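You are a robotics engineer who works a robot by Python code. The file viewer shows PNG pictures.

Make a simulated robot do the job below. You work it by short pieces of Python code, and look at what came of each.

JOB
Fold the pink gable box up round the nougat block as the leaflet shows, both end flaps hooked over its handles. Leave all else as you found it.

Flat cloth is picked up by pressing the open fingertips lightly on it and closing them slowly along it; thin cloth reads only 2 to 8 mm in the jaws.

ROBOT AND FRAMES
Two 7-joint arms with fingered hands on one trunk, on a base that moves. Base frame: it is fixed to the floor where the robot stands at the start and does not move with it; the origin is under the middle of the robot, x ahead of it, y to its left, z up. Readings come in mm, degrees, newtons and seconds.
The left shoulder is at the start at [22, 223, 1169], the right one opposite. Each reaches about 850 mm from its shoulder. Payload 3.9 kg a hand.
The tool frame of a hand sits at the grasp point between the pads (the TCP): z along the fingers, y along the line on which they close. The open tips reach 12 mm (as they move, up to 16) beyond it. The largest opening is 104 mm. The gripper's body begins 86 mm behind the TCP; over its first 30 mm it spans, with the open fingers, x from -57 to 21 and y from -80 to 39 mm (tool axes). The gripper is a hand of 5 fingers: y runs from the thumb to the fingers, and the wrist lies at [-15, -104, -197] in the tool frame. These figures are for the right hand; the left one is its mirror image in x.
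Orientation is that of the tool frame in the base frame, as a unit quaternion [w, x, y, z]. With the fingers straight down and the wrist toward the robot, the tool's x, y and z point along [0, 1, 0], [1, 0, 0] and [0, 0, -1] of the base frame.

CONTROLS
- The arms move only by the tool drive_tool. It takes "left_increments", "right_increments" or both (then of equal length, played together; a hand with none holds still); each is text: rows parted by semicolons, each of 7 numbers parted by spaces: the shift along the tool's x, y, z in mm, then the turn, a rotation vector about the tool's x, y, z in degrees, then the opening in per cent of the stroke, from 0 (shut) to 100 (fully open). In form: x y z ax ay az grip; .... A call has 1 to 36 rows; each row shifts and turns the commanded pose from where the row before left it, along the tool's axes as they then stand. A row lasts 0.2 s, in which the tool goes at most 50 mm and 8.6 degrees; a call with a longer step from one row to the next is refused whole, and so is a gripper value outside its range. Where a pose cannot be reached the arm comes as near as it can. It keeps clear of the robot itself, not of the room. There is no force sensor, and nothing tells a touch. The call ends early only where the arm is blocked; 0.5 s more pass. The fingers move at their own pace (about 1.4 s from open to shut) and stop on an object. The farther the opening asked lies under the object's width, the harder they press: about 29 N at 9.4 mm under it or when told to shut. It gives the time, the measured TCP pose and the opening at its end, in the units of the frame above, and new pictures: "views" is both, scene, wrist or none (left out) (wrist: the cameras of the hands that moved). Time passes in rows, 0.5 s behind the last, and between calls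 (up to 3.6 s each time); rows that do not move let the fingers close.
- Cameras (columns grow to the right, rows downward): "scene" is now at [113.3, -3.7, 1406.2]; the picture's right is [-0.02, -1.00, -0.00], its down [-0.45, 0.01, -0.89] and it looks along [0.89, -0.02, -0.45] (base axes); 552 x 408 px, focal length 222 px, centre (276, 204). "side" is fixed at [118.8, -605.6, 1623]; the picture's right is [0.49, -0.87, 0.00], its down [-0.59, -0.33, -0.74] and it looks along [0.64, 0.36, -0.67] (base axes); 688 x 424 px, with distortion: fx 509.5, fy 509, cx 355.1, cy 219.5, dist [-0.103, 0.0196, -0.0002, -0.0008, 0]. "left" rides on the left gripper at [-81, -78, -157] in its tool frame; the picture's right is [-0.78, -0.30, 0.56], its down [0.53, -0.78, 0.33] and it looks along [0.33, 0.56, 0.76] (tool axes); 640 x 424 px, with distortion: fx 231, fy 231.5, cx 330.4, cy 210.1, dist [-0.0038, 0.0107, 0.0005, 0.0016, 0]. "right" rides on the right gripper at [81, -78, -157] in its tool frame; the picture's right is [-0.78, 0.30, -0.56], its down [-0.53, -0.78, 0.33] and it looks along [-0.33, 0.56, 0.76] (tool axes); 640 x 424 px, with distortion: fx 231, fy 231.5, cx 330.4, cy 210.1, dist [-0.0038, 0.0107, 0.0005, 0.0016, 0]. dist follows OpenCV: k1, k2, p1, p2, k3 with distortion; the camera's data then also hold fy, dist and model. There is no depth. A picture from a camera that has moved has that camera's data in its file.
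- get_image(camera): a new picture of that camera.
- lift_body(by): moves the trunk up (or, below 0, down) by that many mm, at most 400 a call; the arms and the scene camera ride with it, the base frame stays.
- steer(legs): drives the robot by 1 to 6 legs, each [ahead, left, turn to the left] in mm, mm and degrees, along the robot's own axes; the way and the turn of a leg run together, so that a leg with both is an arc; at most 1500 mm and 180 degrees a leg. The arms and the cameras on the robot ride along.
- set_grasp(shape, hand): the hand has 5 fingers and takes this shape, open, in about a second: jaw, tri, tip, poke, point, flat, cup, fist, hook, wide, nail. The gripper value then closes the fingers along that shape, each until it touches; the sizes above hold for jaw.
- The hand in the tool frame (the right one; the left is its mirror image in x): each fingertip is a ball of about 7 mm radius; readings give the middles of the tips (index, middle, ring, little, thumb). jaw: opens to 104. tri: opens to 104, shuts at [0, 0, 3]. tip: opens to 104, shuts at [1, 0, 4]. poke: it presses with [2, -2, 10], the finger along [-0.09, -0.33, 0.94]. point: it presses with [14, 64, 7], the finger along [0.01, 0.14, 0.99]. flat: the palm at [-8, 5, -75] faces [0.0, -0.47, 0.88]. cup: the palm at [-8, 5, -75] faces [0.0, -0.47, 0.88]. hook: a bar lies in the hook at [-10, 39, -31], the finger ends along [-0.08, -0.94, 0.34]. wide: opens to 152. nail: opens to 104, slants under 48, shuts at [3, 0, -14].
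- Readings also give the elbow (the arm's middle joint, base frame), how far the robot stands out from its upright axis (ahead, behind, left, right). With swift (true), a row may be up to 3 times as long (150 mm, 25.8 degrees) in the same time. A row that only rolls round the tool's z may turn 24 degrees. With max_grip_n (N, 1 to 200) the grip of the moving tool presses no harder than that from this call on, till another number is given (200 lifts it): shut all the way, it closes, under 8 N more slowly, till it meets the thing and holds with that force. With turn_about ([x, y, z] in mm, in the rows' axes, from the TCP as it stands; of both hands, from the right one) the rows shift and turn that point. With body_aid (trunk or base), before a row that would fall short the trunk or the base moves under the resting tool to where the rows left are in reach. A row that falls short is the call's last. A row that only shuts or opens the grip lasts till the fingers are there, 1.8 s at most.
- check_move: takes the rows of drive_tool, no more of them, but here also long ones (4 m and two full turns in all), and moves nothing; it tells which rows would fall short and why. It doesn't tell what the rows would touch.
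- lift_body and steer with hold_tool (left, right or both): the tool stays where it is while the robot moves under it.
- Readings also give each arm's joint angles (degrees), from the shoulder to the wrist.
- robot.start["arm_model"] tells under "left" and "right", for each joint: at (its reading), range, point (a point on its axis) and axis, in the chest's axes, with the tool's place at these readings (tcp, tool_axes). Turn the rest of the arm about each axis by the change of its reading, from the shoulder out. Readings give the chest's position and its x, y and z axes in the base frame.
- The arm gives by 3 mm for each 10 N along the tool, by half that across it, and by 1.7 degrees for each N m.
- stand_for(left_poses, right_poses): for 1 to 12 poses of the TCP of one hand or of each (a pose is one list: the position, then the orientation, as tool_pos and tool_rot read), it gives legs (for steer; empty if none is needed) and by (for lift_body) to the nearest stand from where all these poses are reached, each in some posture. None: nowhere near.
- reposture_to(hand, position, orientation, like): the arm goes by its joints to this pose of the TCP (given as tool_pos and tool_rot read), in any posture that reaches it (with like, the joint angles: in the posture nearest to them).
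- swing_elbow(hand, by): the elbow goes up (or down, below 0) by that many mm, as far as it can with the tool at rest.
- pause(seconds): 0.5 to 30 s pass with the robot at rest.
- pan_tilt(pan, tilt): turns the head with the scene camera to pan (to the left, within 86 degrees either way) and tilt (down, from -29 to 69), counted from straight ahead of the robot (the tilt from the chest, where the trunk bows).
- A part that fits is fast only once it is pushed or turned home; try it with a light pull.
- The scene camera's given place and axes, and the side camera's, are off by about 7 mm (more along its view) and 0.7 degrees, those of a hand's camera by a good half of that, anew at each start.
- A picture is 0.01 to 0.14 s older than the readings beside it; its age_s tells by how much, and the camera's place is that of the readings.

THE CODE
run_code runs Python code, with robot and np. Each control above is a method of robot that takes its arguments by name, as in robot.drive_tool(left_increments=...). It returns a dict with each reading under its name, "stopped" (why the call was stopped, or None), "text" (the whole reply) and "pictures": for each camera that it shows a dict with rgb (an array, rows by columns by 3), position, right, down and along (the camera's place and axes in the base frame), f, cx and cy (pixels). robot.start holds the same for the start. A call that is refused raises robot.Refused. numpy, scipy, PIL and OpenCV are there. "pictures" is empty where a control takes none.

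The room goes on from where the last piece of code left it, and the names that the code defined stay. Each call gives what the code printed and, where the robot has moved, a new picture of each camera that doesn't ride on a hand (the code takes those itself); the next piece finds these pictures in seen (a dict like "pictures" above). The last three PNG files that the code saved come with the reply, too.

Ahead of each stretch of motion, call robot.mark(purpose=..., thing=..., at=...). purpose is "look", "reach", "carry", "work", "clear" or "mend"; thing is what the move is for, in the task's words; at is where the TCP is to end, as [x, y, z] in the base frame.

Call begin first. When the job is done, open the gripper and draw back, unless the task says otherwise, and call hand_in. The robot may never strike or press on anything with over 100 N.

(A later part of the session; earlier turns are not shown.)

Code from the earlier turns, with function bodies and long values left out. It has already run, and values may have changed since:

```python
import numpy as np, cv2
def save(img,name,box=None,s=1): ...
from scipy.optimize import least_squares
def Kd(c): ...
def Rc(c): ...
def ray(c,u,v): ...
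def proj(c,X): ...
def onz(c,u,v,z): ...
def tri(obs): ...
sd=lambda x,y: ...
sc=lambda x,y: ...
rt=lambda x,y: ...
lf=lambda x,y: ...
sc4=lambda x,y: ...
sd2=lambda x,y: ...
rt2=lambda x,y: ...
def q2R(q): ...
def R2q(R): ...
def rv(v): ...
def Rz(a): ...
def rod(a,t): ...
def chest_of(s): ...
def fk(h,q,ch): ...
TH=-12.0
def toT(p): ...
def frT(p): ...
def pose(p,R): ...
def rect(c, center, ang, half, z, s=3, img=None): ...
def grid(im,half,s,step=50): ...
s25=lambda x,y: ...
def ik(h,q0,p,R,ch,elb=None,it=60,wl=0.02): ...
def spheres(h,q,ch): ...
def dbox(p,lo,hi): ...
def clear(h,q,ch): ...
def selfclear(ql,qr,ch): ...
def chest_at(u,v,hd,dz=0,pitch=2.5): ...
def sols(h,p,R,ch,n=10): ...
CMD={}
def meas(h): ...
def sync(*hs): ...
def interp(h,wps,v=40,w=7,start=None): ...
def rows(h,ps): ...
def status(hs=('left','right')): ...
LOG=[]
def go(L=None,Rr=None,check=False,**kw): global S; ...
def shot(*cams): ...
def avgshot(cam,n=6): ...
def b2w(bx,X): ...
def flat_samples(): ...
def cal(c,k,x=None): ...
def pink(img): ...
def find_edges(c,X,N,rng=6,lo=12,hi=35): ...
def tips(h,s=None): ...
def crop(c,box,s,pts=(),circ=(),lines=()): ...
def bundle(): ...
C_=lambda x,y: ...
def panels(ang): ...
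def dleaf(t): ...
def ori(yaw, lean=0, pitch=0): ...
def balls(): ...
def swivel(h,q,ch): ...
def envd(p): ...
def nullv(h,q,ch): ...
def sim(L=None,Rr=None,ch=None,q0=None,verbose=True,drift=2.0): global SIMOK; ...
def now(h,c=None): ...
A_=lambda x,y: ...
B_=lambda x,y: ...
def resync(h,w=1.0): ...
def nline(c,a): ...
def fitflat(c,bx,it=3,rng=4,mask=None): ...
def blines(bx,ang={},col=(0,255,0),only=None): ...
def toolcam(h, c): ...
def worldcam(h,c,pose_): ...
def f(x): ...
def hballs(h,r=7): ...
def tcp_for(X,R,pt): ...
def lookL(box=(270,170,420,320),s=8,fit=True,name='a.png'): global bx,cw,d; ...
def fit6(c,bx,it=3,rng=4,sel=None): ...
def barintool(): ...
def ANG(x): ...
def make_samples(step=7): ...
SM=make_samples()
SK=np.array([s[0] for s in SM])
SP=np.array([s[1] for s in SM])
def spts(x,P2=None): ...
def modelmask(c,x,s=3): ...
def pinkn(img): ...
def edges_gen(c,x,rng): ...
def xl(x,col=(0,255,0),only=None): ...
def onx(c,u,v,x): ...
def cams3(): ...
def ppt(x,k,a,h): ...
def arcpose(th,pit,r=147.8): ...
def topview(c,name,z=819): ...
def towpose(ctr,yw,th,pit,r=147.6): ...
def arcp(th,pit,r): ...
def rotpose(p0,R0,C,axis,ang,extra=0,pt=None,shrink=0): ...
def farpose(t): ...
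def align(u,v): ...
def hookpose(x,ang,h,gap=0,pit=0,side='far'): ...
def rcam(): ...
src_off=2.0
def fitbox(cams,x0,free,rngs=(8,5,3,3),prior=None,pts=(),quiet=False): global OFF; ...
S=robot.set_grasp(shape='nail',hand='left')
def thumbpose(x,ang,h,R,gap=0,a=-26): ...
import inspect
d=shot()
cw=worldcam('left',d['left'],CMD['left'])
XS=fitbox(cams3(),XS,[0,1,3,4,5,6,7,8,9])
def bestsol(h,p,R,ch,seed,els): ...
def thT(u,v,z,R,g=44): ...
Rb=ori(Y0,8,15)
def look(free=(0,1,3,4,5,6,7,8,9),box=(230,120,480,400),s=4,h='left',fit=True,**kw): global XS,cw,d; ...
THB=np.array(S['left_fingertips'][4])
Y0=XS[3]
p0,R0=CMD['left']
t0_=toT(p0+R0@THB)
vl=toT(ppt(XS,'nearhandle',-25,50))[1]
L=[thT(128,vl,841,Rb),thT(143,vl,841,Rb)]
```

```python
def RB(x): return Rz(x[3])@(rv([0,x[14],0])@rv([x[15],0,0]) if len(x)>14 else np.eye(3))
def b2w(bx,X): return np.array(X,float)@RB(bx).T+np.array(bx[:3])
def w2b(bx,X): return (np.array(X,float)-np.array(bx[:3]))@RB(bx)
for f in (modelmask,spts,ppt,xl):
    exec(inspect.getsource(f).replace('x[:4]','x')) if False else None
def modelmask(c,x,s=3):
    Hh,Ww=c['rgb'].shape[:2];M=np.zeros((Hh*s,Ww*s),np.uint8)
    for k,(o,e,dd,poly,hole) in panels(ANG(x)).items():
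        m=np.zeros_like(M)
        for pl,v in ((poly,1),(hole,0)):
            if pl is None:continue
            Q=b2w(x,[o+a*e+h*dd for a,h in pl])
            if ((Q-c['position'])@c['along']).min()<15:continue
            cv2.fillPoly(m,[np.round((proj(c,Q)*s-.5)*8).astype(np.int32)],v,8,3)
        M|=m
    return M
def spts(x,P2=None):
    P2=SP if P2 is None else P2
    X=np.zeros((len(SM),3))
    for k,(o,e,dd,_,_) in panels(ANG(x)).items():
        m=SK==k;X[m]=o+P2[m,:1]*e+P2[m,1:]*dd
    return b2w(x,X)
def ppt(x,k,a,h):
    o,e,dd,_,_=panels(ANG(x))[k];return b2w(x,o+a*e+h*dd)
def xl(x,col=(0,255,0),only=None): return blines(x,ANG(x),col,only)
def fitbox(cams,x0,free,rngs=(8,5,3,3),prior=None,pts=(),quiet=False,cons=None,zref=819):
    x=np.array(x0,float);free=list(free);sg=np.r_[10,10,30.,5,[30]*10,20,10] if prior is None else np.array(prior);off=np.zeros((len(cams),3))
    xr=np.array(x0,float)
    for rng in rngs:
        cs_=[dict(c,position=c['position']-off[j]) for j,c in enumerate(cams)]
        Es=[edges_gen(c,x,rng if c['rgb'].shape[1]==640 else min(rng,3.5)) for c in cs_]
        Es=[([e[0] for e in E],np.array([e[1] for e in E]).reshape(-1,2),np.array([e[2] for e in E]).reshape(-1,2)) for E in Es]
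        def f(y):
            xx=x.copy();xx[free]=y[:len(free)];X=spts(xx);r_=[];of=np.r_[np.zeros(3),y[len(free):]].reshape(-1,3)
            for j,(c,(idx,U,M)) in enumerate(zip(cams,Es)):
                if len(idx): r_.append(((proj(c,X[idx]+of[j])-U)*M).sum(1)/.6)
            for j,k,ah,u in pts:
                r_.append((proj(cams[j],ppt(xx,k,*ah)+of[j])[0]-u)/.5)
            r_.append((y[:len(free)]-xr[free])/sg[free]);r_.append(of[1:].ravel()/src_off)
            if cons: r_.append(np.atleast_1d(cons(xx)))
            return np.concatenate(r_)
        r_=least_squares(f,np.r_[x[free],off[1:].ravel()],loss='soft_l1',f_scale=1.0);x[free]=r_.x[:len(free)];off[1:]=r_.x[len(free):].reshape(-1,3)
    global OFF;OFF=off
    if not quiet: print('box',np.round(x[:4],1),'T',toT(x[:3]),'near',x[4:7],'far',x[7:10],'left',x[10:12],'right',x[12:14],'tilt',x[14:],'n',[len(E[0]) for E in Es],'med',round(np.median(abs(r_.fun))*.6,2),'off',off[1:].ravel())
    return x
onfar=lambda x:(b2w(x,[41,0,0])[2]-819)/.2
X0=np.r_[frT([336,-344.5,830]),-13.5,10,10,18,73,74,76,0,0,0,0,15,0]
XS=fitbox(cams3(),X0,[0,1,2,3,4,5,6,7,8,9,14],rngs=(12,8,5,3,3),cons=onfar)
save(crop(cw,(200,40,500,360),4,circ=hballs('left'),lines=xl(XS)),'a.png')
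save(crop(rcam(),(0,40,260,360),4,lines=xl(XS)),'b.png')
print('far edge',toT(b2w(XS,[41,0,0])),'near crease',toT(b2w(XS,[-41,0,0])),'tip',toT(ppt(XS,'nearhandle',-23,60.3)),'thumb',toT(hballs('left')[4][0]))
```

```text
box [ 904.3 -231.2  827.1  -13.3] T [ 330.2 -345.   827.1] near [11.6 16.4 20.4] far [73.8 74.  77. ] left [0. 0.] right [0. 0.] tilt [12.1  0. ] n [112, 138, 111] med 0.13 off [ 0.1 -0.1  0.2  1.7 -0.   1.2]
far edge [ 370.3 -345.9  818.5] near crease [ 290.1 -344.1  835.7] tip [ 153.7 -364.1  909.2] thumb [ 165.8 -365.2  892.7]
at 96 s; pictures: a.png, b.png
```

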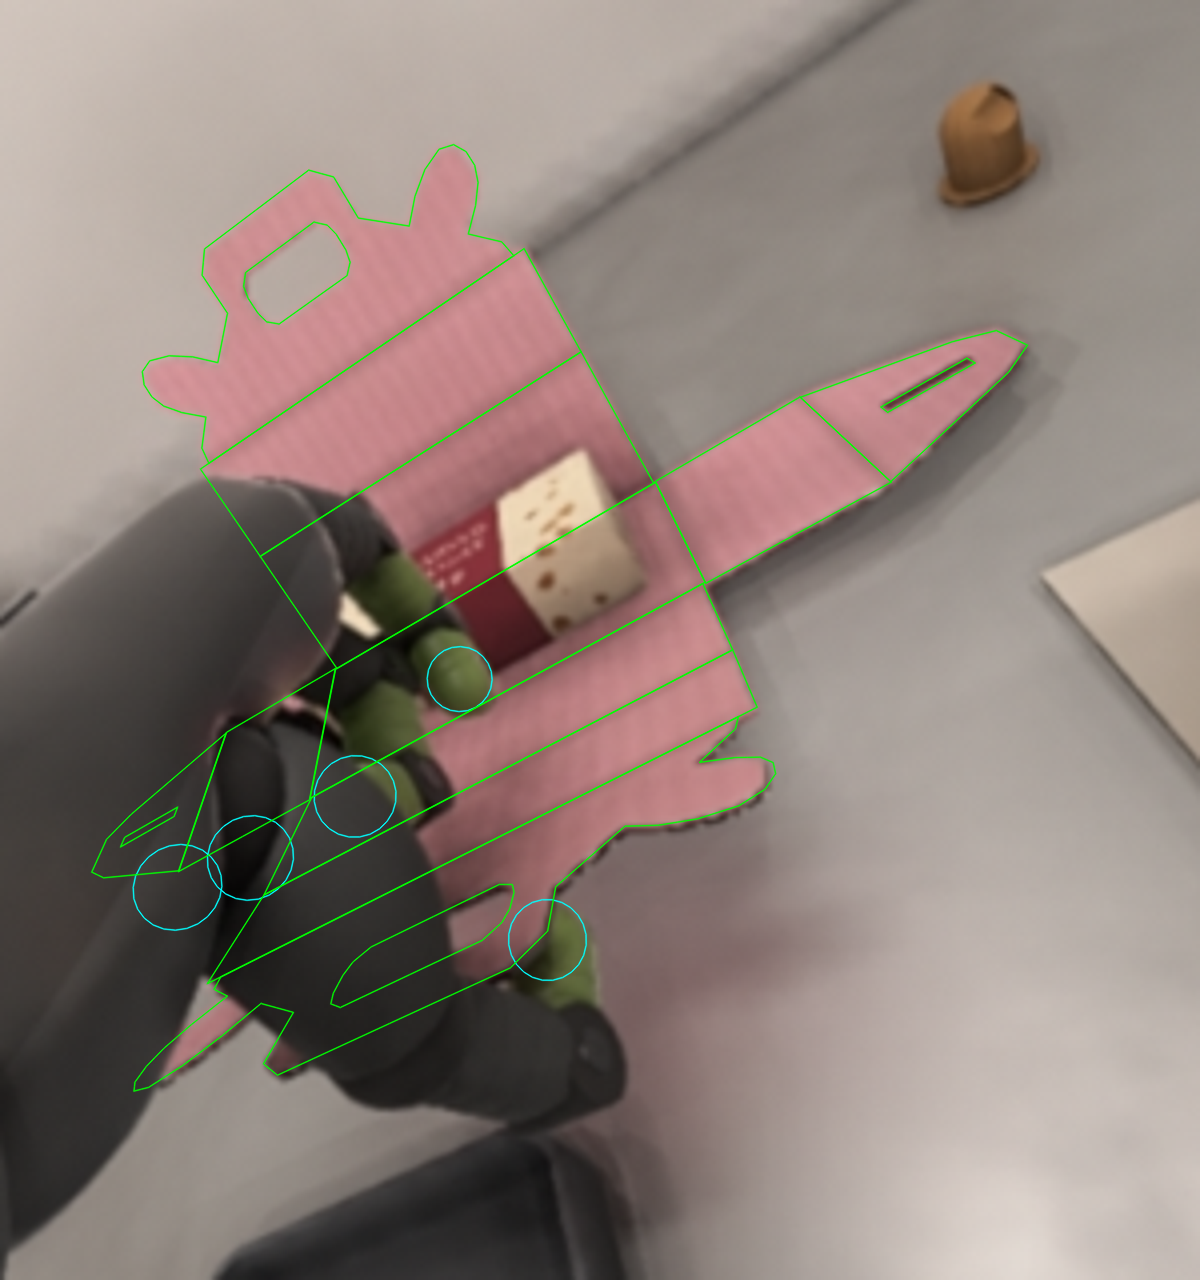

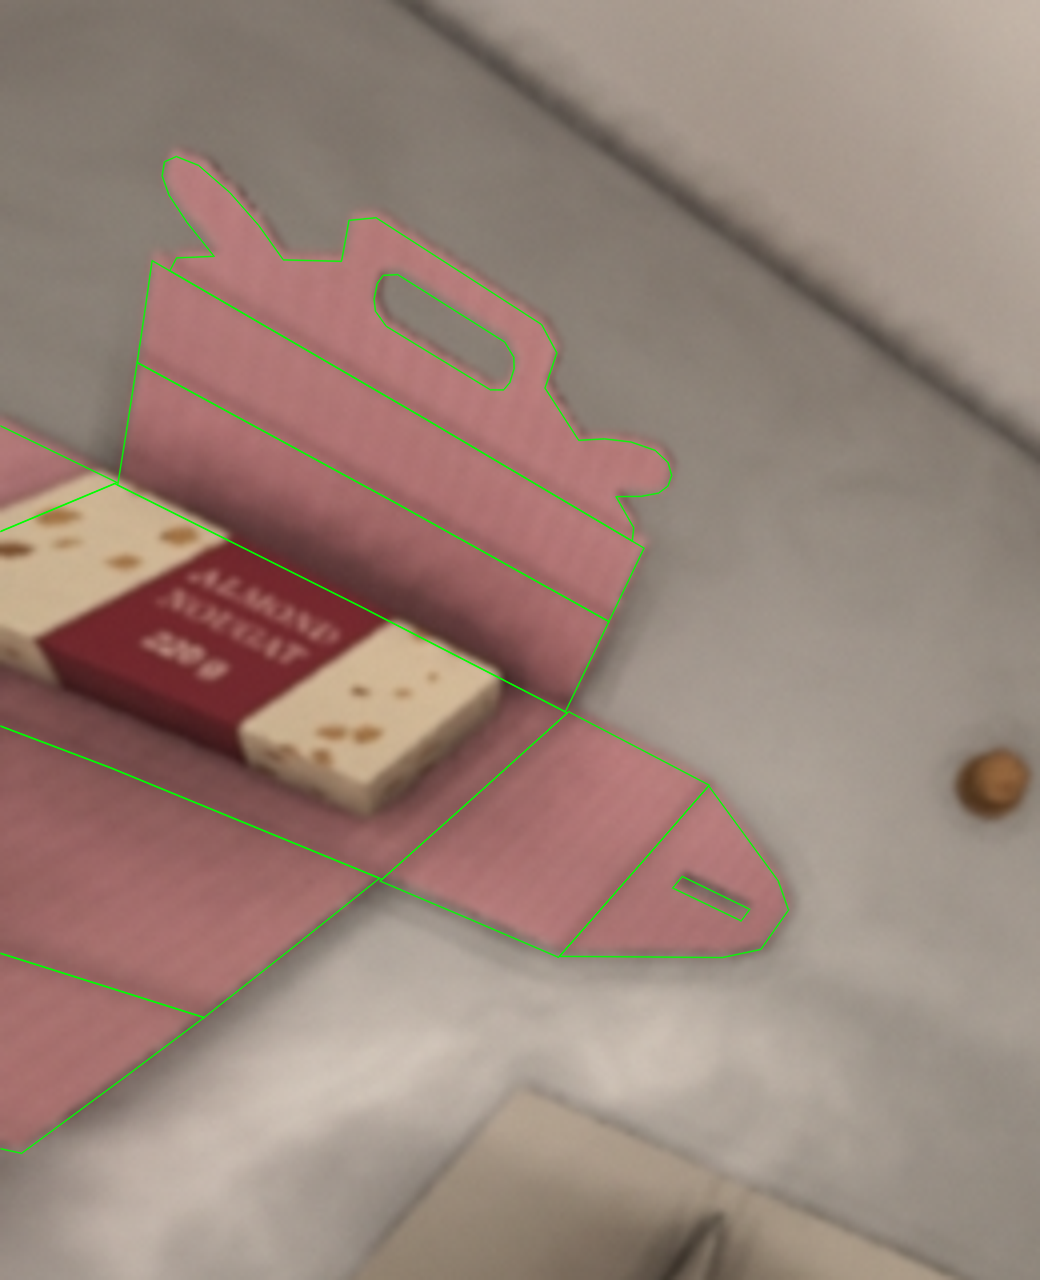

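```python
for i,e in enumerate(LOG):
    s_=e['S'];print(i,s_['t'],[k for k in e if k!='S'],toT(s_['left_tool_pos']),toT(s_['right_tool_pos']))
```

```text
0 4.9 ['left', 'right', 'scene', 'side'] [-163.7  -59.3 1033.9] [-118.  -334.  1120.9]
1 7.9 ['left', 'right', 'scene', 'side'] [ 141.5 -177.4 1033.2] [ 129.2 -456.1 1120.7]
2 9.0 ['left', 'right', 'scene', 'side'] [ 122.5 -145.8  980. ] [ 127.1 -445.5 1130. ]
3 9.0 ['scene', 'side'] [ 122.5 -145.8  980. ] [ 127.1 -445.5 1130. ]
4 14.0 ['left', 'right', 'scene', 'side'] [ 101.6 -141.9  922.2] [ 126.6 -645.9 1130.6]
5 20.1 ['left', 'right', 'scene', 'side'] [ 93.7 -99.8 859.8] [ 123.6 -649.5 1132.1]
6 23.8 ['left', 'right', 'scene', 'side'] [ 94.7 -95.9 896.6] [ 126.  -644.9 1130.9]
7 25.2 ['left', 'side'] [ 50.  -93.1 841.8] [ 125.6 -645.1 1130.8]
8 28.2 ['left', 'side'] [ 50.1 -93.2 841.8] [ 125.8 -645.  1130.6]
9 30.7 ['left', 'right', 'scene', 'side'] [ 146.8 -231.6  932. ] [ 125.8 -645.1 1130.6]
10 33.0 ['left', 'right', 'scene', 'side'] [ 350.7 -196.   933.6] [ 330.1 -612.1 1130.7]
11 35.5 ['left', 'right', 'scene', 'side'] [ 412.6 -327.9  854.7] [ 329.8 -612.5 1130.4]
12 41.4 ['left', 'right', 'scene', 'side'] [ 242.4 -246.9  888.2] [ 330.4 -610.8 1130.3]
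13 43.2 ['left', 'right', 'scene', 'side'] [ 243.4 -246.   847.2] [ 330.4 -610.9 1130.3]
14 44.4 ['left', 'right', 'scene', 'side'] [ 246.6 -244.1  811.9] [ 330.  -611.2 1130.5]
15 45.2 ['left', 'right', 'scene', 'side'] [ 246.8 -244.1  811.5] [ 328.9 -611.3 1130.3]
16 46.6 ['left', 'right', 'scene', 'side'] [ 247.3 -244.5  812.6] [ 329.4 -611.5 1130.2]
17 46.6 ['left', 'right', 'scene', 'side'] [ 247.3 -244.5  812.6] [ 329.4 -611.5 1130.2]
18 48.1 ['left', 'right', 'scene', 'side'] [ 249.4 -243.6  836.9] [ 329.3 -610.7 1131.1]
19 49.5 ['left', 'right', 'scene', 'side'] [ 248.2 -244.   812.1] [ 328.8 -611.1 1131.3]
20 50.5 ['left', 'right', 'scene', 'side'] [ 248.8 -244.4  812.1] [ 329.3 -611.1 1131. ]
21 52.2 ['left', 'right', 'scene', 'side'] [ 248.3 -243.9  819.9] [ 329.1 -610.6 1131.2]
22 53.8 ['left', 'right', 'scene', 'side'] [ 251.5 -245.5  847.8] [ 330.6 -612.2 1130.2]
23 56.3 ['left', 'right', 'scene', 'side'] [ 235.4 -338.8  868.9] [ 330.5 -612.8 1130.1]
24 58.5 ['left', 'right', 'scene', 'side'] [ 148.  -336.7  863.2] [ 330.1 -612.2 1129.8]
25 60.3 ['left', 'right', 'scene', 'side'] [ 172.6 -336.   908. ] [ 330.7 -610.9 1131.1]
26 63.3 ['left', 'right', 'scene', 'side'] [ 523.3 -349.4  837.6] [ 330.5 -611.4 1131.3]
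27 64.3 ['left', 'right', 'scene', 'side'] [ 524.7 -347.7  813. ] [ 330.5 -611.5 1131.3]
28 66.0 ['left', 'right', 'scene', 'side'] [ 524.3 -347.8  813.1] [ 329.3 -611.9 1131.1]
29 68.0 ['left', 'right', 'scene', 'side'] [ 521.8 -347.3  843.6] [ 329.7 -611.6 1131. ]
30 70.7 ['left', 'right', 'scene', 'side'] [ 493.1 -347.3  911. ] [ 329.5 -611.4 1131. ]
31 72.6 ['left', 'right', 'scene', 'side'] [ 452.1 -344.3  947.8] [ 329.6 -611.4 1130.9]
32 74.9 ['left', 'right', 'scene', 'side'] [ 428.4 -345.2  969.7] [ 329.5 -611.4 1130.9]
33 76.5 ['left', 'right', 'scene', 'side'] [ 428.3 -344.3  969.1] [ 329.5 -611.6 1131.1]
34 80.5 ['left', 'right', 'scene', 'side'] [ 467.9 -369.   831.8] [ 330.3 -612.2 1130.6]
35 84.2 ['left', 'right', 'scene', 'side'] [ 357.3 -362.2  924. ] [ 330.6 -610.8 1130.7]
36 86.2 ['left', 'right', 'scene', 'side'] [ 295.3 -363.8  897. ] [ 330.6 -611.5 1130.4]
37 87.9 ['left', 'right', 'scene', 'side'] [ 393.3 -364.1  923.1] [ 330.8 -611.7 1130.3]
38 91.7 ['left', 'right', 'scene', 'side'] [ 212.1 -356.3  962. ] [ 330.4 -611.7 1130.4]
39 91.7 ['left', 'right', 'scene', 'side'] [ 212.1 -356.3  962. ] [ 330.4 -611.7 1130.4]
40 94.2 ['left', 'right', 'scene', 'side'] [ 148.8 -361.   838.3] [ 330.  -612.5 1131.7]
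41 95.9 ['left', 'right', 'scene', 'side'] [ 197.5 -365.9  885.3] [ 330.4 -612.7 1131.5]
at 96 s; pictures: none, as the robot has not moved
```

```python
ims=[]
for i,far in [(33,(50,52,55)),(34,(25,25,28)),(35,(90,95,100)),(36,(112,118,122)),(37,(74,74,77))]:
    e=LOG[i];s_=e['S']
    cl=worldcam('left',e['left'],(np.array(s_['left_tool_pos']),q2R(s_['left_tool_rot'])))
    x0=np.r_[898.7,-229.5,819,-13.7,10,11,15,far,0,0,0,0,0,0]
    cs=[cal(e['scene'],'scene'),cal(e['right'],'right'),cl]
    x=fitbox(cs,x0,[0,1,2,3,4,5,6,7,8,9,14],rngs=(12,8,5,3,3),cons=lambda x:(min(b2w(x,[41,0,0])[2],b2w(x,[-41,0,0])[2])-819)/.2)
    ims.append(np.r_[crop(cs[1],(0,40,200,360),2,lines=xl(x)),crop(cs[0],(180,140,280,300),4,lines=xl(x))])
save(np.concatenate(ims,1),'a.png')
```

```text
box [ 900.4 -231.   820.3  -14. ] T [ 326.4 -345.7  820.3] near [ 4.2 11.  14.1] far [17.1 18.4 64.9] left [0. 0.] right [0. 0.] tilt [1.8 0. ] n [99, 63, 15] med 0.09 off [ 2.3 -0.2 -3.3  1.3  2.3  3.6]
box [ 900.4 -230.7  820.3  -14. ] T [ 326.3 -345.4  820.3] near [ 2.7 12.8 13.8] far [19.  18.5 21.8] left [0. 0.] right [0. 0.] tilt [1.8 0. ] n [144, 80, 45] med 0.13 off [ 2.   0.9  1.  -0.7  0.5  0.6]
box [ 899.2 -230.5  820.7  -13.8] T [ 325.2 -345.4  820.7] near [ 2.9 10.9 13.9] far [ 80.8  85.5 114. ] left [0. 0.] right [0. 0.] tilt [2.5 0. ] n [133, 68, 101] med 0.12 off [ 2.8  1.2 -1.2  0.1  1.9 -1.3]
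box [ 899.3 -230.4  820.   -13.9] T [ 325.2 -345.4  820. ] near [ 6.4 10.2 13.9] far [114.9 123.8 125.4] left [0. 0.] right [0. 0.] tilt [1.4 0. ] n [93, 52, 102] med 0.1 off [ 2.8  1.5 -3.   0.6  0.6 -0.6]
box [ 899.  -230.3  820.   -13.8] T [ 324.9 -345.3  820. ] near [ 5.3 12.  14.2] far [75.8 74.5 78.5] left [0. 0.] right [0. 0.] tilt [1.4 0. ] n [164, 88, 105] med 0.15 off [ 2.3  1.1  0.3 -0.1  2.1 -1.9]
at 96 s; pictures: a.png
```

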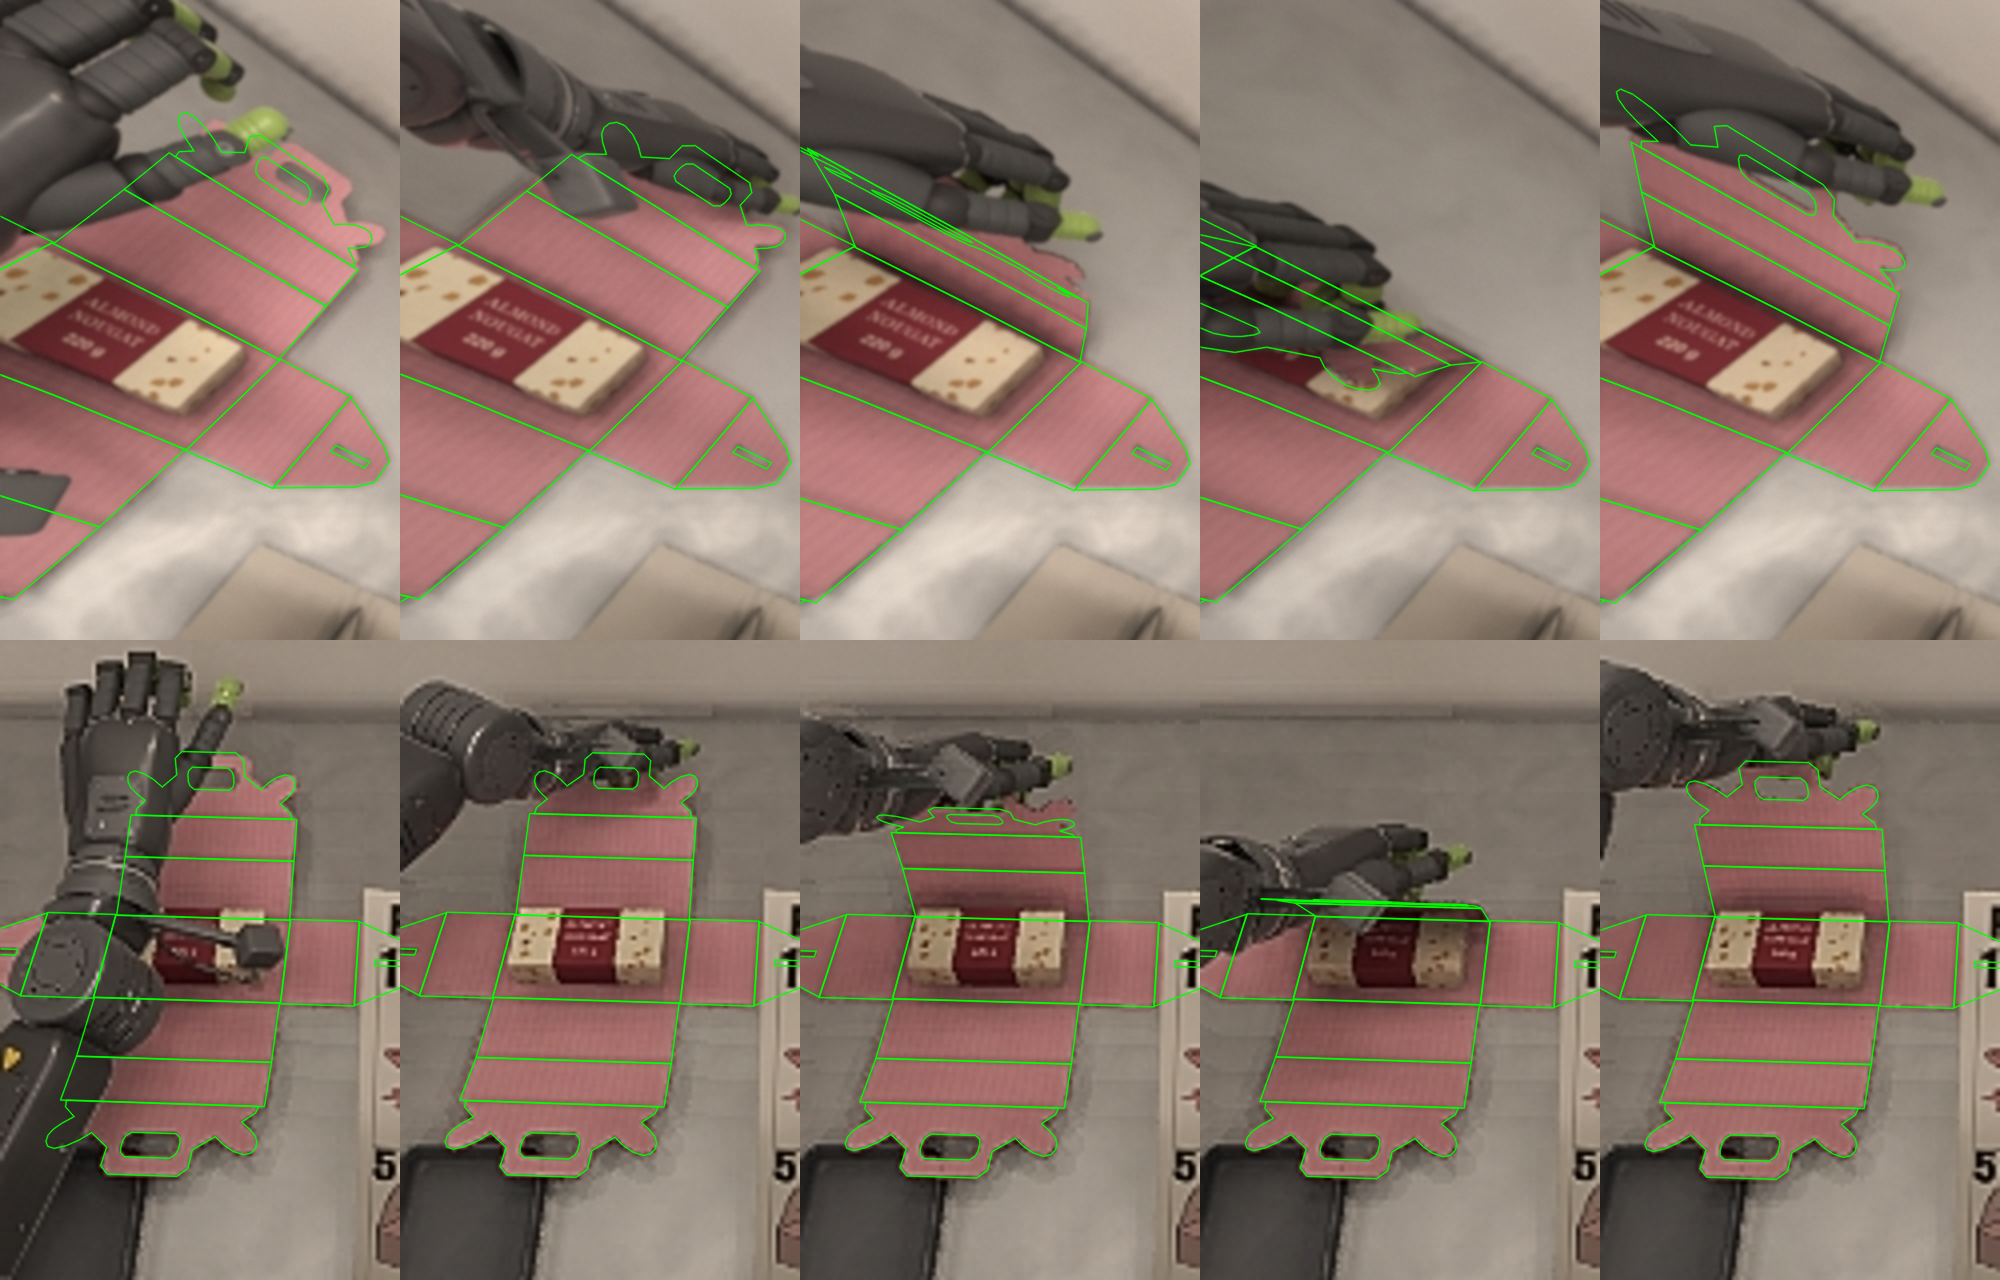

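```python
ch0=chest_of(S);qr0=np.array(S['right_joint angles']);ql1=np.array(S['left_joint angles'])
XF=XS.copy();XF[:3]=b2w(XS,[41,0,0])-Rz(XS[3])@[41,0,0];XF[2]=819;XF[14]=0;print(toT(XF[:3]))
QL=[ql1]
for ang,pit in [(55,12),(80,10),(100,0),(114,-15)]:
    p,R,_=thumbpose(XF,(ang,ang,ang+4),41,ori(XF[3],8,pit),a=-25);QL.append(ik('left',QL[-1],p,R,ch0)[0])
PK=np.array([2,-2,10.])
def sweepclear(q):
    b=1e9
    for c_,r_,n in spheres('right',q,ch0):
        x=w2b(XF,c_);b=min(b,dbox(x,[-200,-75,0],[110,75,158])-r_)
    return round(b)
res=[]
for a in (-125,-160):
 for yaw in (0,30,60):
  for lean in (0,-15,-30):
   for pit in (0,-15,-30):
    R=ori(TH+yaw,lean,pit);p=b2w(XF,[-14,a,0])-R@PK
    for e in [(150,-900,1150),(150,-850,1250),(200,-700,1400)]:
        q,err=ik('right',qr0,p,R,ch0,frT(e),40)
        if err<2:
            c_=clear('right',q,ch0);s_=min(selfclear(ql,q,ch0) for ql in QL);w_=sweepclear(q)
            res.append((min(c_[0],s_[0],w_),a,yaw,lean,pit,c_,s_,w_,np.round(q),round(swivel('right',q,ch0))))
res.sort(key=lambda r:-r[0])
for r in res[:16]:print(r)
print(swivel('right',qr0,ch0))
```

```text
[ 329.3 -345.   819. ]
(20, -160, 30, -15, -15, (20, 'fore', 'leaf'), (63, 'cam', 'cam'), 60, array([  85.,   19., -124.,   82.,  -92.,   28., -141.]), 116)
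(18, -125, 0, -15, -30, (18, 'hand', 'table'), (32, 'hand', 'cam'), 20, array([  82.,   12., -118.,   73.,  -89.,   42., -116.]), 111)
(18, -160, 0, -15, -30, (18, 'hand', 'table'), (50, 'cam', 'cam'), 44, array([  84.,   16., -121.,   77.,  -87.,   40., -118.]), 114)
(18, -160, 30, -15, -30, (18, 'hand', 'table'), (49, 'cam', 'cam'), 40, array([  81.,   11., -118.,   64.,  -70.,   48., -164.]), 112)
(18, -160, 60, 0, -15, (18, 'fore', 'leaf'), (61, 'cam', 'wrist'), 26, array([  84.,   15., -119.,   81.,  -97.,   37., -168.]), 111)
(16, -125, 30, -15, -15, (16, 'fore', 'leaf'), (47, 'cam', 'cam'), 25, array([  83.,   14., -120.,   78.,  -94.,   31., -138.]), 112)
(14, -125, 30, -15, -30, (18, 'hand', 'table'), (30, 'hand', 'cam'), 14, array([  80.,    6., -116.,   60.,  -71.,   49., -162.]), 110)
(7, -125, 0, -30, -30, (7, 'hand', 'table'), (59, 'cam', 'cam'), 57, array([  83.,   16., -126.,   74.,  -65.,   24., -137.]), 118)
(7, -160, 0, -30, -30, (7, 'hand', 'table'), (83, 'cam', 'cam'), 91, array([  85.,   20., -129.,   77.,  -57.,   22., -145.]), 123)
(6, -160, 30, 0, -15, (6, 'fore', 'leaf'), (46, 'hand', 'cam'), 16, array([  84.,   15., -119.,   86., -117.,   45., -122.]), 110)
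(2, -160, 0, 0, -30, (24, 'fore', 'leaf'), (16, 'hand', 'cam'), 2, array([  82.,   10., -116.,   72.,  -97.,   59., -112.]), 108)
(2, -160, 30, 0, -30, (25, 'fore', 'leaf'), (18, 'hand', 'cam'), 2, array([  81.,    8., -115.,   69.,  -94.,   57., -144.]), 107)
(0, -125, 30, 0, -15, (4, 'fore', 'leaf'), (12, 'hand', 'cam'), 0, array([  82.,   10., -116.,   82., -116.,   47., -123.]), 107)
(0, -160, 60, 0, 0, (0, 'fore', 'leaf'), (99, 'cam', 'cam'), 44, array([  86.,   21., -127.,   90., -120.,   17., -146.]), 118)
(-1, -125, 60, 0, 0, (-1, 'fore', 'leaf'), (78, 'cam', 'cam'), 9, array([  84.,   17., -123.,   87., -120.,   20., -146.]), 114)
(-2, -160, 0, 0, -15, (-2, 'fore', 'leaf'), (18, 'hand', 'cam'), 1, array([  83.,   13., -118.,   87., -122.,   58.,  -89.]), 108)
68.62949596831251
at 96 s; pictures: none, as the robot has not moved
```

```python
def with_sw(h,q,p,R,ch,sw):
    q,e=ik(h,q,p,R,ch,None,40)
    for k in range(60):
        s_=swivel(h,q,ch)
        if abs(s_-sw)<1:break
        nv,ds=nullv(h,q,ch);q2,e2=ik(h,q+nv*np.clip((sw-s_),-6,6)/max(ds,.2),p,R,ch,None,10)
        if e2>2: break
        q,e=q2,e2
    return q,e
res=[]
for a in (-145,-165):
 for yaw,lean,pit in [(30,-15,-15),(20,-15,-20),(30,-10,-20),(40,-10,-15),(10,-15,-25),(45,-15,-10),(20,-20,-15)]:
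    R=ori(TH+yaw,lean,pit);p=b2w(XF,[-14,a,0])-R@PK
    q=ik('right',qr0,p,R,ch0,frT((150,-850,1250)),40)[0]
    for sw in (115,125,135,145):
        q,err=with_sw('right',q,p,R,ch0,sw)
        if err<2:
            c_=clear('right',q,ch0);s_=min(selfclear(ql,q,ch0) for ql in QL);w_=sweepclear(q)
            res.append((min(c_[0],s_[0],w_),a,yaw,lean,pit,c_,s_,w_,np.round(q),round(swivel('right',q,ch0)),toT(fk('right',q,ch0)[2][3])))
res.sort(key=lambda r:-r[0])
for r in res[:20]:print(r)
```

```text
(32, -145, 40, -10, -15, (32, 'hand', 'table'), (54, 'cam', 'cam'), 32, array([  94.,    6., -140.,   79.,  -71.,   19., -156.]), 135, array([ 200.4, -740.3, 1256.4]))
(32, -145, 40, -10, -15, (32, 'hand', 'table'), (54, 'cam', 'cam'), 32, array([  96.,    4., -144.,   79.,  -63.,   16., -160.]), 140, array([ 200.7, -726.9, 1266.9]))
(32, -165, 40, -10, -15, (32, 'hand', 'table'), (64, 'cam', 'cam'), 52, array([  95.,    9., -140.,   81.,  -72.,   18., -157.]), 135, array([ 198.7, -756.8, 1258.5]))
(32, -165, 40, -10, -15, (32, 'hand', 'table'), (64, 'cam', 'cam'), 52, array([  97.,    7., -145.,   81.,  -63.,   15., -162.]), 140, array([ 199.6, -743.2, 1269.2]))
(30, -145, 40, -10, -15, (30, 'fore', 'leaf'), (54, 'cam', 'cam'), 32, array([  90.,   11., -131.,   79.,  -82.,   25., -152.]), 125, array([ 197.7, -762.7, 1234.3]))
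(30, -165, 40, -10, -15, (30, 'fore', 'leaf'), (64, 'cam', 'cam'), 52, array([  90.,   14., -132.,   81.,  -83.,   25., -153.]), 125, array([ 194.9, -779.7, 1236. ]))
(29, -145, 30, -15, -15, (29, 'hand', 'table'), (55, 'cam', 'cam'), 45, array([  94.,    9., -140.,   80.,  -74.,   16., -144.]), 135, array([ 199.3, -752.7, 1254.2]))
(29, -145, 30, -15, -15, (29, 'hand', 'table'), (55, 'cam', 'cam'), 45, array([  96.,    6., -145.,   80.,  -66.,   12., -148.]), 140, array([ 200.1, -739.5, 1264.5]))
(29, -165, 30, -15, -15, (29, 'hand', 'table'), (66, 'cam', 'cam'), 64, array([  94.,   11., -141.,   82.,  -74.,   15., -146.]), 135, array([ 197. , -769.1, 1256.1]))
(29, -165, 30, -15, -15, (29, 'hand', 'table'), (66, 'cam', 'cam'), 64, array([  96.,    9., -145.,   82.,  -65.,   12., -151.]), 140, array([ 198.5, -755.8, 1266.5]))
(29, -165, 30, -10, -20, (29, 'hand', 'table'), (56, 'cam', 'cam'), 44, array([  90.,   12., -131.,   79.,  -83.,   30., -143.]), 125, array([ 196.6, -770.1, 1236.3]))
(29, -165, 30, -10, -20, (29, 'hand', 'table'), (56, 'cam', 'cam'), 44, array([  94.,    8., -140.,   79.,  -73.,   24., -146.]), 135, array([ 199.7, -747.6, 1258.6]))
(29, -165, 30, -10, -20, (29, 'hand', 'table'), (56, 'cam', 'cam'), 44, array([  97.,    5., -145.,   79.,  -65.,   20., -150.]), 140, array([ 200.2, -733.6, 1269.5]))
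(28, -145, 30, -10, -20, (29, 'hand', 'table'), (49, 'cam', 'cam'), 28, array([  90.,    9., -131.,   77.,  -82.,   30., -142.]), 125, array([ 198.9, -753.1, 1234.3]))
(28, -145, 30, -10, -20, (29, 'hand', 'table'), (49, 'cam', 'cam'), 28, array([  94.,    5., -140.,   77.,  -72.,   24., -145.]), 135, array([ 200.9, -731.1, 1256.1]))
(28, -145, 30, -10, -20, (29, 'hand', 'table'), (49, 'cam', 'cam'), 28, array([  96.,    2., -144.,   77.,  -64.,   21., -149.]), 140, array([ 200.8, -717.4, 1266.9]))
(28, -145, 45, -15, -10, (28, 'fore', 'leaf'), (68, 'cam', 'cam'), 38, array([  88.,   14., -130.,   78.,  -68.,   20., -171.]), 123, array([ 193.4, -783.4, 1223.6]))
(28, -145, 45, -15, -10, (28, 'fore', 'leaf'), (69, 'cam', 'cam'), 38, array([  88.,   15., -130.,   78.,  -69.,   20., -171.]), 123, array([ 193. , -784.7, 1222. ]))
(28, -145, 45, -15, -10, (28, 'fore', 'leaf'), (69, 'cam', 'cam'), 38, array([  88.,   15., -130.,   78.,  -69.,   20., -171.]), 123, array([ 193. , -784.7, 1222. ]))
(26, -145, 30, -15, -15, (26, 'fore', 'leaf'), (55, 'cam', 'cam'), 45, array([  89.,   13., -132.,   80.,  -85.,   22., -140.]), 125, array([ 195.5, -775.4, 1232. ]))
at 96 s; pictures: none, as the robot has not moved
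```

```python
RP=ori(TH+33,-12,-17);PP=b2w(XF,[-13,-158,0]);print(toT(PP))
def trace(h,ps,q0=None,ch=None,other=None):
    ch=ch or chest_of(S);q=np.array(S[h+'_joint angles']) if q0 is None else q0
    for p,R,g in ps:
        q,e=ik(h,q,p,R,ch,None,25);o=np.array(S[('left' if h=='right' else 'right')+'_joint angles']) if other is None else other
        print(toT(p),np.round(q),'e',round(e,1),'sw',round(swivel(h,q,ch)),'elb',np.round(toT(fk(h,q,ch)[2][3])),clear(h,q,ch),selfclear(*((o,q) if h=='right' else (q,o)),ch))
    return q
Rr=interp('right',[(PP+[0,0,190]-RP@PK,RP,100),(PP+[0,0,20]-RP@PK,RP,100)],v=45)
trace('right',Rr)
q=ik('right',qr0,Rr[4][0],Rr[4][1],ch0,None,60)[0]
for sw in (100,115,125):
    q2,e=with_sw('right',q,Rr[4][0],Rr[4][1],ch0,sw);print(sw,toT(fk('right',q2,ch0)[2][3]));trace('right',Rr[5:],q2)
```

```text
[ 312.8 -502.7  819. ]
[ 328.2 -594.  1111.8] [  76.   34.  -61.  113. -124.   98. -119.] e 0.0 sw 68 elb [ 149. -885. 1193.] (51, 'upper', 'leaf') (261, 'cam', 'cam')
[ 326.4 -575.9 1092.9] [  75.   32.  -61.  110. -121.   95. -124.] e 0.0 sw 67 elb [ 151. -877. 1182.] (41, 'upper', 'leaf') (249, 'cam', 'cam')
[ 324.5 -557.7 1074. ] [  73.   31.  -62.  107. -119.   91. -129.] e 0.0 sw 66 elb [ 154. -868. 1172.] (31, 'upper', 'leaf') (238, 'cam', 'cam')
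[ 322.6 -539.6 1055.1] [  71.   28.  -62.  103. -116.   88. -135.] e 0.0 sw 66 elb [ 157. -856. 1163.] (21, 'upper', 'leaf') (228, 'cam', 'cam')
[ 320.8 -521.4 1036.3] [  70.   26.  -63.   98. -113.   86. -142.] e 0.0 sw 65 elb [ 161. -842. 1154.] (11, 'upper', 'leaf') (214, 'hand', 'hand')
[ 318.9 -503.3 1017.4] [  69.   22.  -64.   92. -110.   84. -149.] e 0.0 sw 64 elb [ 165. -825. 1145.] (2, 'upper', 'leaf') (192, 'hand', 'hand')
[ 318.9 -503.3  974.9] [  65.   23.  -66.   91. -113.   80. -150.] e 0.0 sw 64 elb [ 156. -827. 1125.] (-15, 'upper', 'leaf') (176, 'hand', 'hand')
[ 318.9 -503.3  932.4] [  61.   23.  -68.   89. -116.   76. -152.] e 0.0 sw 65 elb [ 148. -826. 1106.] (-25, 'upper', 'leaf') (165, 'cam', 'cam')
[ 318.9 -503.3  889.9] [  58.   22.  -69.   86. -118.   71. -154.] e 0.0 sw 65 elb [ 139. -822. 1089.] (-42, 'fore', 'leaf') (142, 'hand', 'cam')
[ 318.9 -503.3  847.4] [  55.   21.  -71.   82. -120.   66. -156.] e 0.0 sw 65 elb [ 131. -816. 1073.] (-42, 'fore', 'leaf') (120, 'hand', 'cam')
100 [ 166.3 -859.1 1287.7]
[ 318.9 -503.3 1017.4] [  95.   26. -100.   92.  -88.   59. -145.] e 0.0 sw 99 elb [ 176. -842. 1271.] (100, 'hand', 'leaf') (192, 'hand', 'hand')
[ 318.9 -503.3  974.9] [  91.   25. -102.   91.  -91.   55. -144.] e 0.0 sw 99 elb [ 178. -839. 1250.] (76, 'cam', 'leaf') (176, 'hand', 'hand')
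[ 318.9 -503.3  932.4] [  87.   24. -105.   89.  -94.   51. -144.] e 0.0 sw 100 elb [ 179. -833. 1227.] (50, 'cam', 'leaf') (165, 'cam', 'cam')
[ 318.9 -503.3  889.9] [  83.   23. -106.   86.  -97.   47. -145.] e 0.0 sw 100 elb [ 179. -826. 1204.] (39, 'fore', 'leaf') (142, 'hand', 'cam')
[ 318.9 -503.3  847.4] [  79.   21. -108.   82.  -99.   44. -146.] e 0.0 sw 101 elb [ 178. -817. 1180.] (14, 'fore', 'leaf') (120, 'hand', 'cam')
115 [ 161.4 -842.2 1343.4]
[ 318.9 -503.3 1017.4] [ 105.   23. -114.   92.  -77.   48. -146.] e 0.0 sw 113 elb [ 174. -828. 1321.] (100, 'hand', 'leaf') (192, 'hand', 'hand')
[ 318.9 -503.3  974.9] [ 101.   22. -117.   91.  -81.   44. -145.] e 0.0 sw 114 elb [ 180. -822. 1300.] (76, 'cam', 'leaf') (176, 'hand', 'hand')
[ 318.9 -503.3  932.4] [  97.   21. -119.   89.  -84.   40. -145.] e 0.0 sw 115 elb [ 185. -815. 1277.] (50, 'cam', 'leaf') (165, 'cam', 'cam')
[ 318.9 -503.3  889.9] [  92.   19. -121.   86.  -87.   37. -144.] e 0.0 sw 115 elb [ 189. -807. 1252.] (43, 'cam', 'leaf') (142, 'hand', 'cam')
[ 318.9 -503.3  847.4] [  88.   17. -123.   82.  -89.   33. -145.] e 0.0 sw 116 elb [ 190. -797. 1225.] (33, 'fore', 'leaf') (120, 'hand', 'cam')
125 [ 156.  -823.6 1377. ]
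[ 318.9 -503.3 1017.4] [ 111.   20. -123.   92.  -70.   42. -149.] e 0.0 sw 121 elb [ 170. -814. 1349.] (100, 'hand', 'leaf') (192, 'hand', 'hand')
[ 318.9 -503.3  974.9] [ 107.   19. -125.   91.  -73.   38. -148.] e 0.0 sw 123 elb [ 179. -806. 1328.] (76, 'cam', 'leaf') (176, 'hand', 'hand')
[ 318.9 -503.3  932.4] [ 102.   17. -128.   89.  -76.   34. -146.] e 0.0 sw 124 elb [ 186. -798. 1305.] (50, 'cam', 'leaf') (165, 'cam', 'cam')
[ 318.9 -503.3  889.9] [  98.   15. -130.   86.  -79.   30. -146.] e 0.0 sw 125 elb [ 192. -788. 1279.] (43, 'cam', 'leaf') (142, 'hand', 'cam')
[ 318.9 -503.3  847.4] [  93.   13. -132.   82.  -81.   27. -146.] e 0.0 sw 125 elb [ 196. -778. 1250.] (41, 'fore', 'leaf') (120, 'hand', 'cam')
at 96 s; pictures: none, as the robot has not moved
```

```python
q2,e=with_sw('right',qr0,*CMD['right'],ch0,122);by=fk('right',q2,ch0)[2][3][2]-fk('right',qr0,ch0)[2][3][2];print(by,np.round(q2))
robot.mark(purpose='reach',thing='right end of the pink gable box, to hold it down',at=(PP-RP@PK).tolist())
S=robot.swing_elbow(hand='right',by=float(round(by)));status();print(swivel('right',np.array(S['right_joint angles']),chest_of(S)))
S=robot.set_grasp(shape='poke',hand='right');print(S['right_fingertips'],S['right_opening'])
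Rr=interp('right',[(PP+[0,0,170]-RP@PK,RP,100)],v=45)
trace('right',Rr)
```

```text
221.80560420351912 [ 131.   33. -124.  115. -102.   60.  -96.]
t 97.9 stopped None chest [387.3, -273.8, 1249.1] base [414.0, -282.9, -11.9]
left T [ 197.1 -365.7  885.2] err [-0.6  0.4 -0.1] rerr [ 0.2 -0.1 -0.1] open 46.0 q [-10.8, 25.5, -28.5, 136.4, -9.0, -69.6, 42.6] elbT [-168.1 -138.6  950. ] (71, 'cam', 'leaf')
right T [ 328.7 -611.  1131.8] err [-1.1  1.4  1.1] rerr [ 0.1 -0.2  0. ] open 103.7 q [130.2, 33.6, -123.1, 115.3, -102.2, 60.6, -95.7] elbT [  97.  -883.3 1421.6] (138, 'hand', 'leaf')
121.2540426890721
[[1.9, 5.9, 4.6], [-9.8, -2.8, -45.4], [-24.6, -7.1, -52.1], [-38.6, -9.3, -57.3], [10.9, -0.5, -37.4]] 0.0
[ 328.2 -594.  1108.5] [ 126.   33. -123.  113. -100.   56. -102.] e 0.0 sw 120 elb [ 109. -879. 1409.] (124, 'hand', 'leaf') (259, 'cam', 'cam')
[ 326.4 -575.9 1086.3] [ 122.   31. -122.  110.  -98.   52. -108.] e 0.0 sw 120 elb [ 123. -872. 1395.] (113, 'hand', 'leaf') (244, 'cam', 'cam')
[ 324.5 -557.7 1064. ] [ 118.   29. -121.  107.  -94.   49. -116.] e 0.0 sw 119 elb [ 137. -863. 1379.] (104, 'hand', 'leaf') (231, 'cam', 'cam')
[ 322.6 -539.6 1041.8] [ 114.   27. -120.  103.  -90.   47. -125.] e 0.0 sw 118 elb [ 151. -852. 1360.] (97, 'hand', 'leaf') (219, 'cam', 'cam')
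[ 320.8 -521.4 1019.6] [ 109.   25. -118.   98.  -84.   46. -135.] e 0.0 sw 116 elb [ 164. -839. 1338.] (95, 'hand', 'leaf') (206, 'hand', 'hand')
[ 318.9 -503.3  997.4] [ 103.   22. -116.   92.  -78.   46. -146.] e 0.0 sw 114 elb [ 176. -824. 1313.] (93, 'cam', 'leaf') (183, 'hand', 'hand')
at 99 s; pictures: scene, side
```

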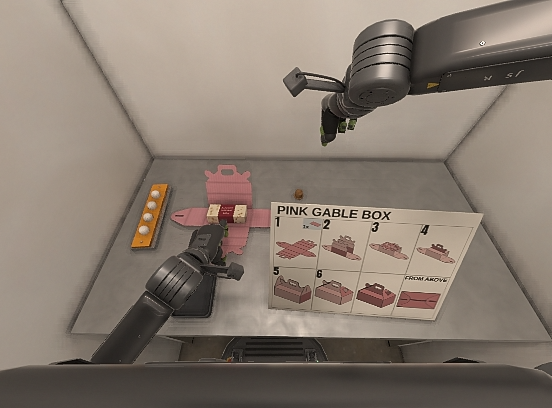

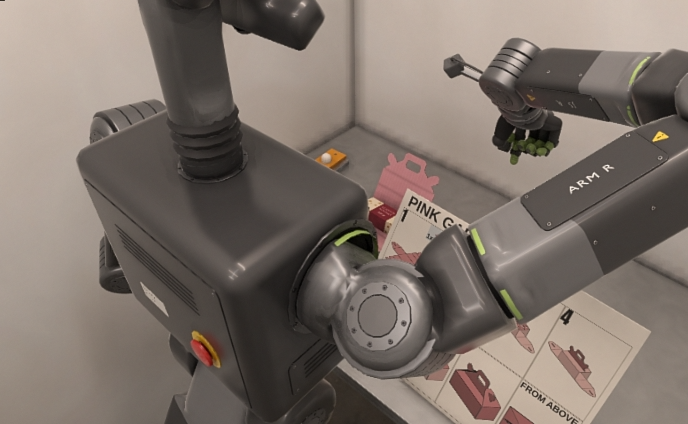

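```python
PKB=np.array(S['right_fingertips'][0]);resync('right',1)
Rr=interp('right',[(PP+[0,0,190]-RP@PKB,RP,100),(PP+[0,0,110]-RP@PKB,RP,100)],v=45)
go(None,Rr);print(swivel('right',np.array(S['right_joint angles']),chest_of(S)))
def look(free=(0,1,3,4,5,6,7,8,9),box=(230,120,480,400),s=4,h='left',fit=True,box2=None,s2=3,**kw):
    global d,cw,co,XS,CS
    o='right' if h=='left' else 'left'
    d=shot();d[h]=avgshot(h,3);d[o]=avgshot(o,3);cw=worldcam(h,d[h],CMD[h]);co=worldcam(o,d[o],CMD[o])
    CS=[cw,cal(d['scene'],'scene'),co]
    if fit: XS=fitbox(CS,XS,free,**kw)
    save(crop(cw,box,s,circ=hballs(h),lines=xl(XS)),'a.png')
    if box2:
        save(crop(dict(co,position=co['position']-OFF[2]),box2,s2,circ=[(c_-OFF[2],r_) for c_,r_ in hballs(o)],lines=xl(XS)),'b.png')
look([0,1,2,3,4,5,6,7,8,9,14],cons=onfar,box2=(0,0,640,424),s2=2)
```

```text
t 102.3 stopped None chest [389.0, -274.0, 1245.8] base [414.0, -282.9, -11.9]
right T [ 310.7 -509.9  935.2] err [-0.6 -2.2  0.6] rerr [-0.1 -0.1 -0.1] open 0.0 q [98.6, 22.2, -120.0, 92.9, -85.6, 39.9, -142.2] elbT [ 180.2 -825.6 1283.3] (42, 'cam', 'leaf')
115.2034220643541
left noise 1.571777551391414
right noise 1.2349551723155083
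box [ 904.1 -231.4  826.9  -13.3] T [ 330.1 -345.3  826.9] near [11.6 16.4 19.9] far [75.4 72.3 77.6] left [0. 0.] right [0. 0.] tilt [12.2  0. ] n [110, 137, 155] med 0.15 off [-0.1 -0.1  1.1  3.1  4.   1.1]
at 102 s; pictures: scene, side, a.png, b.png
```

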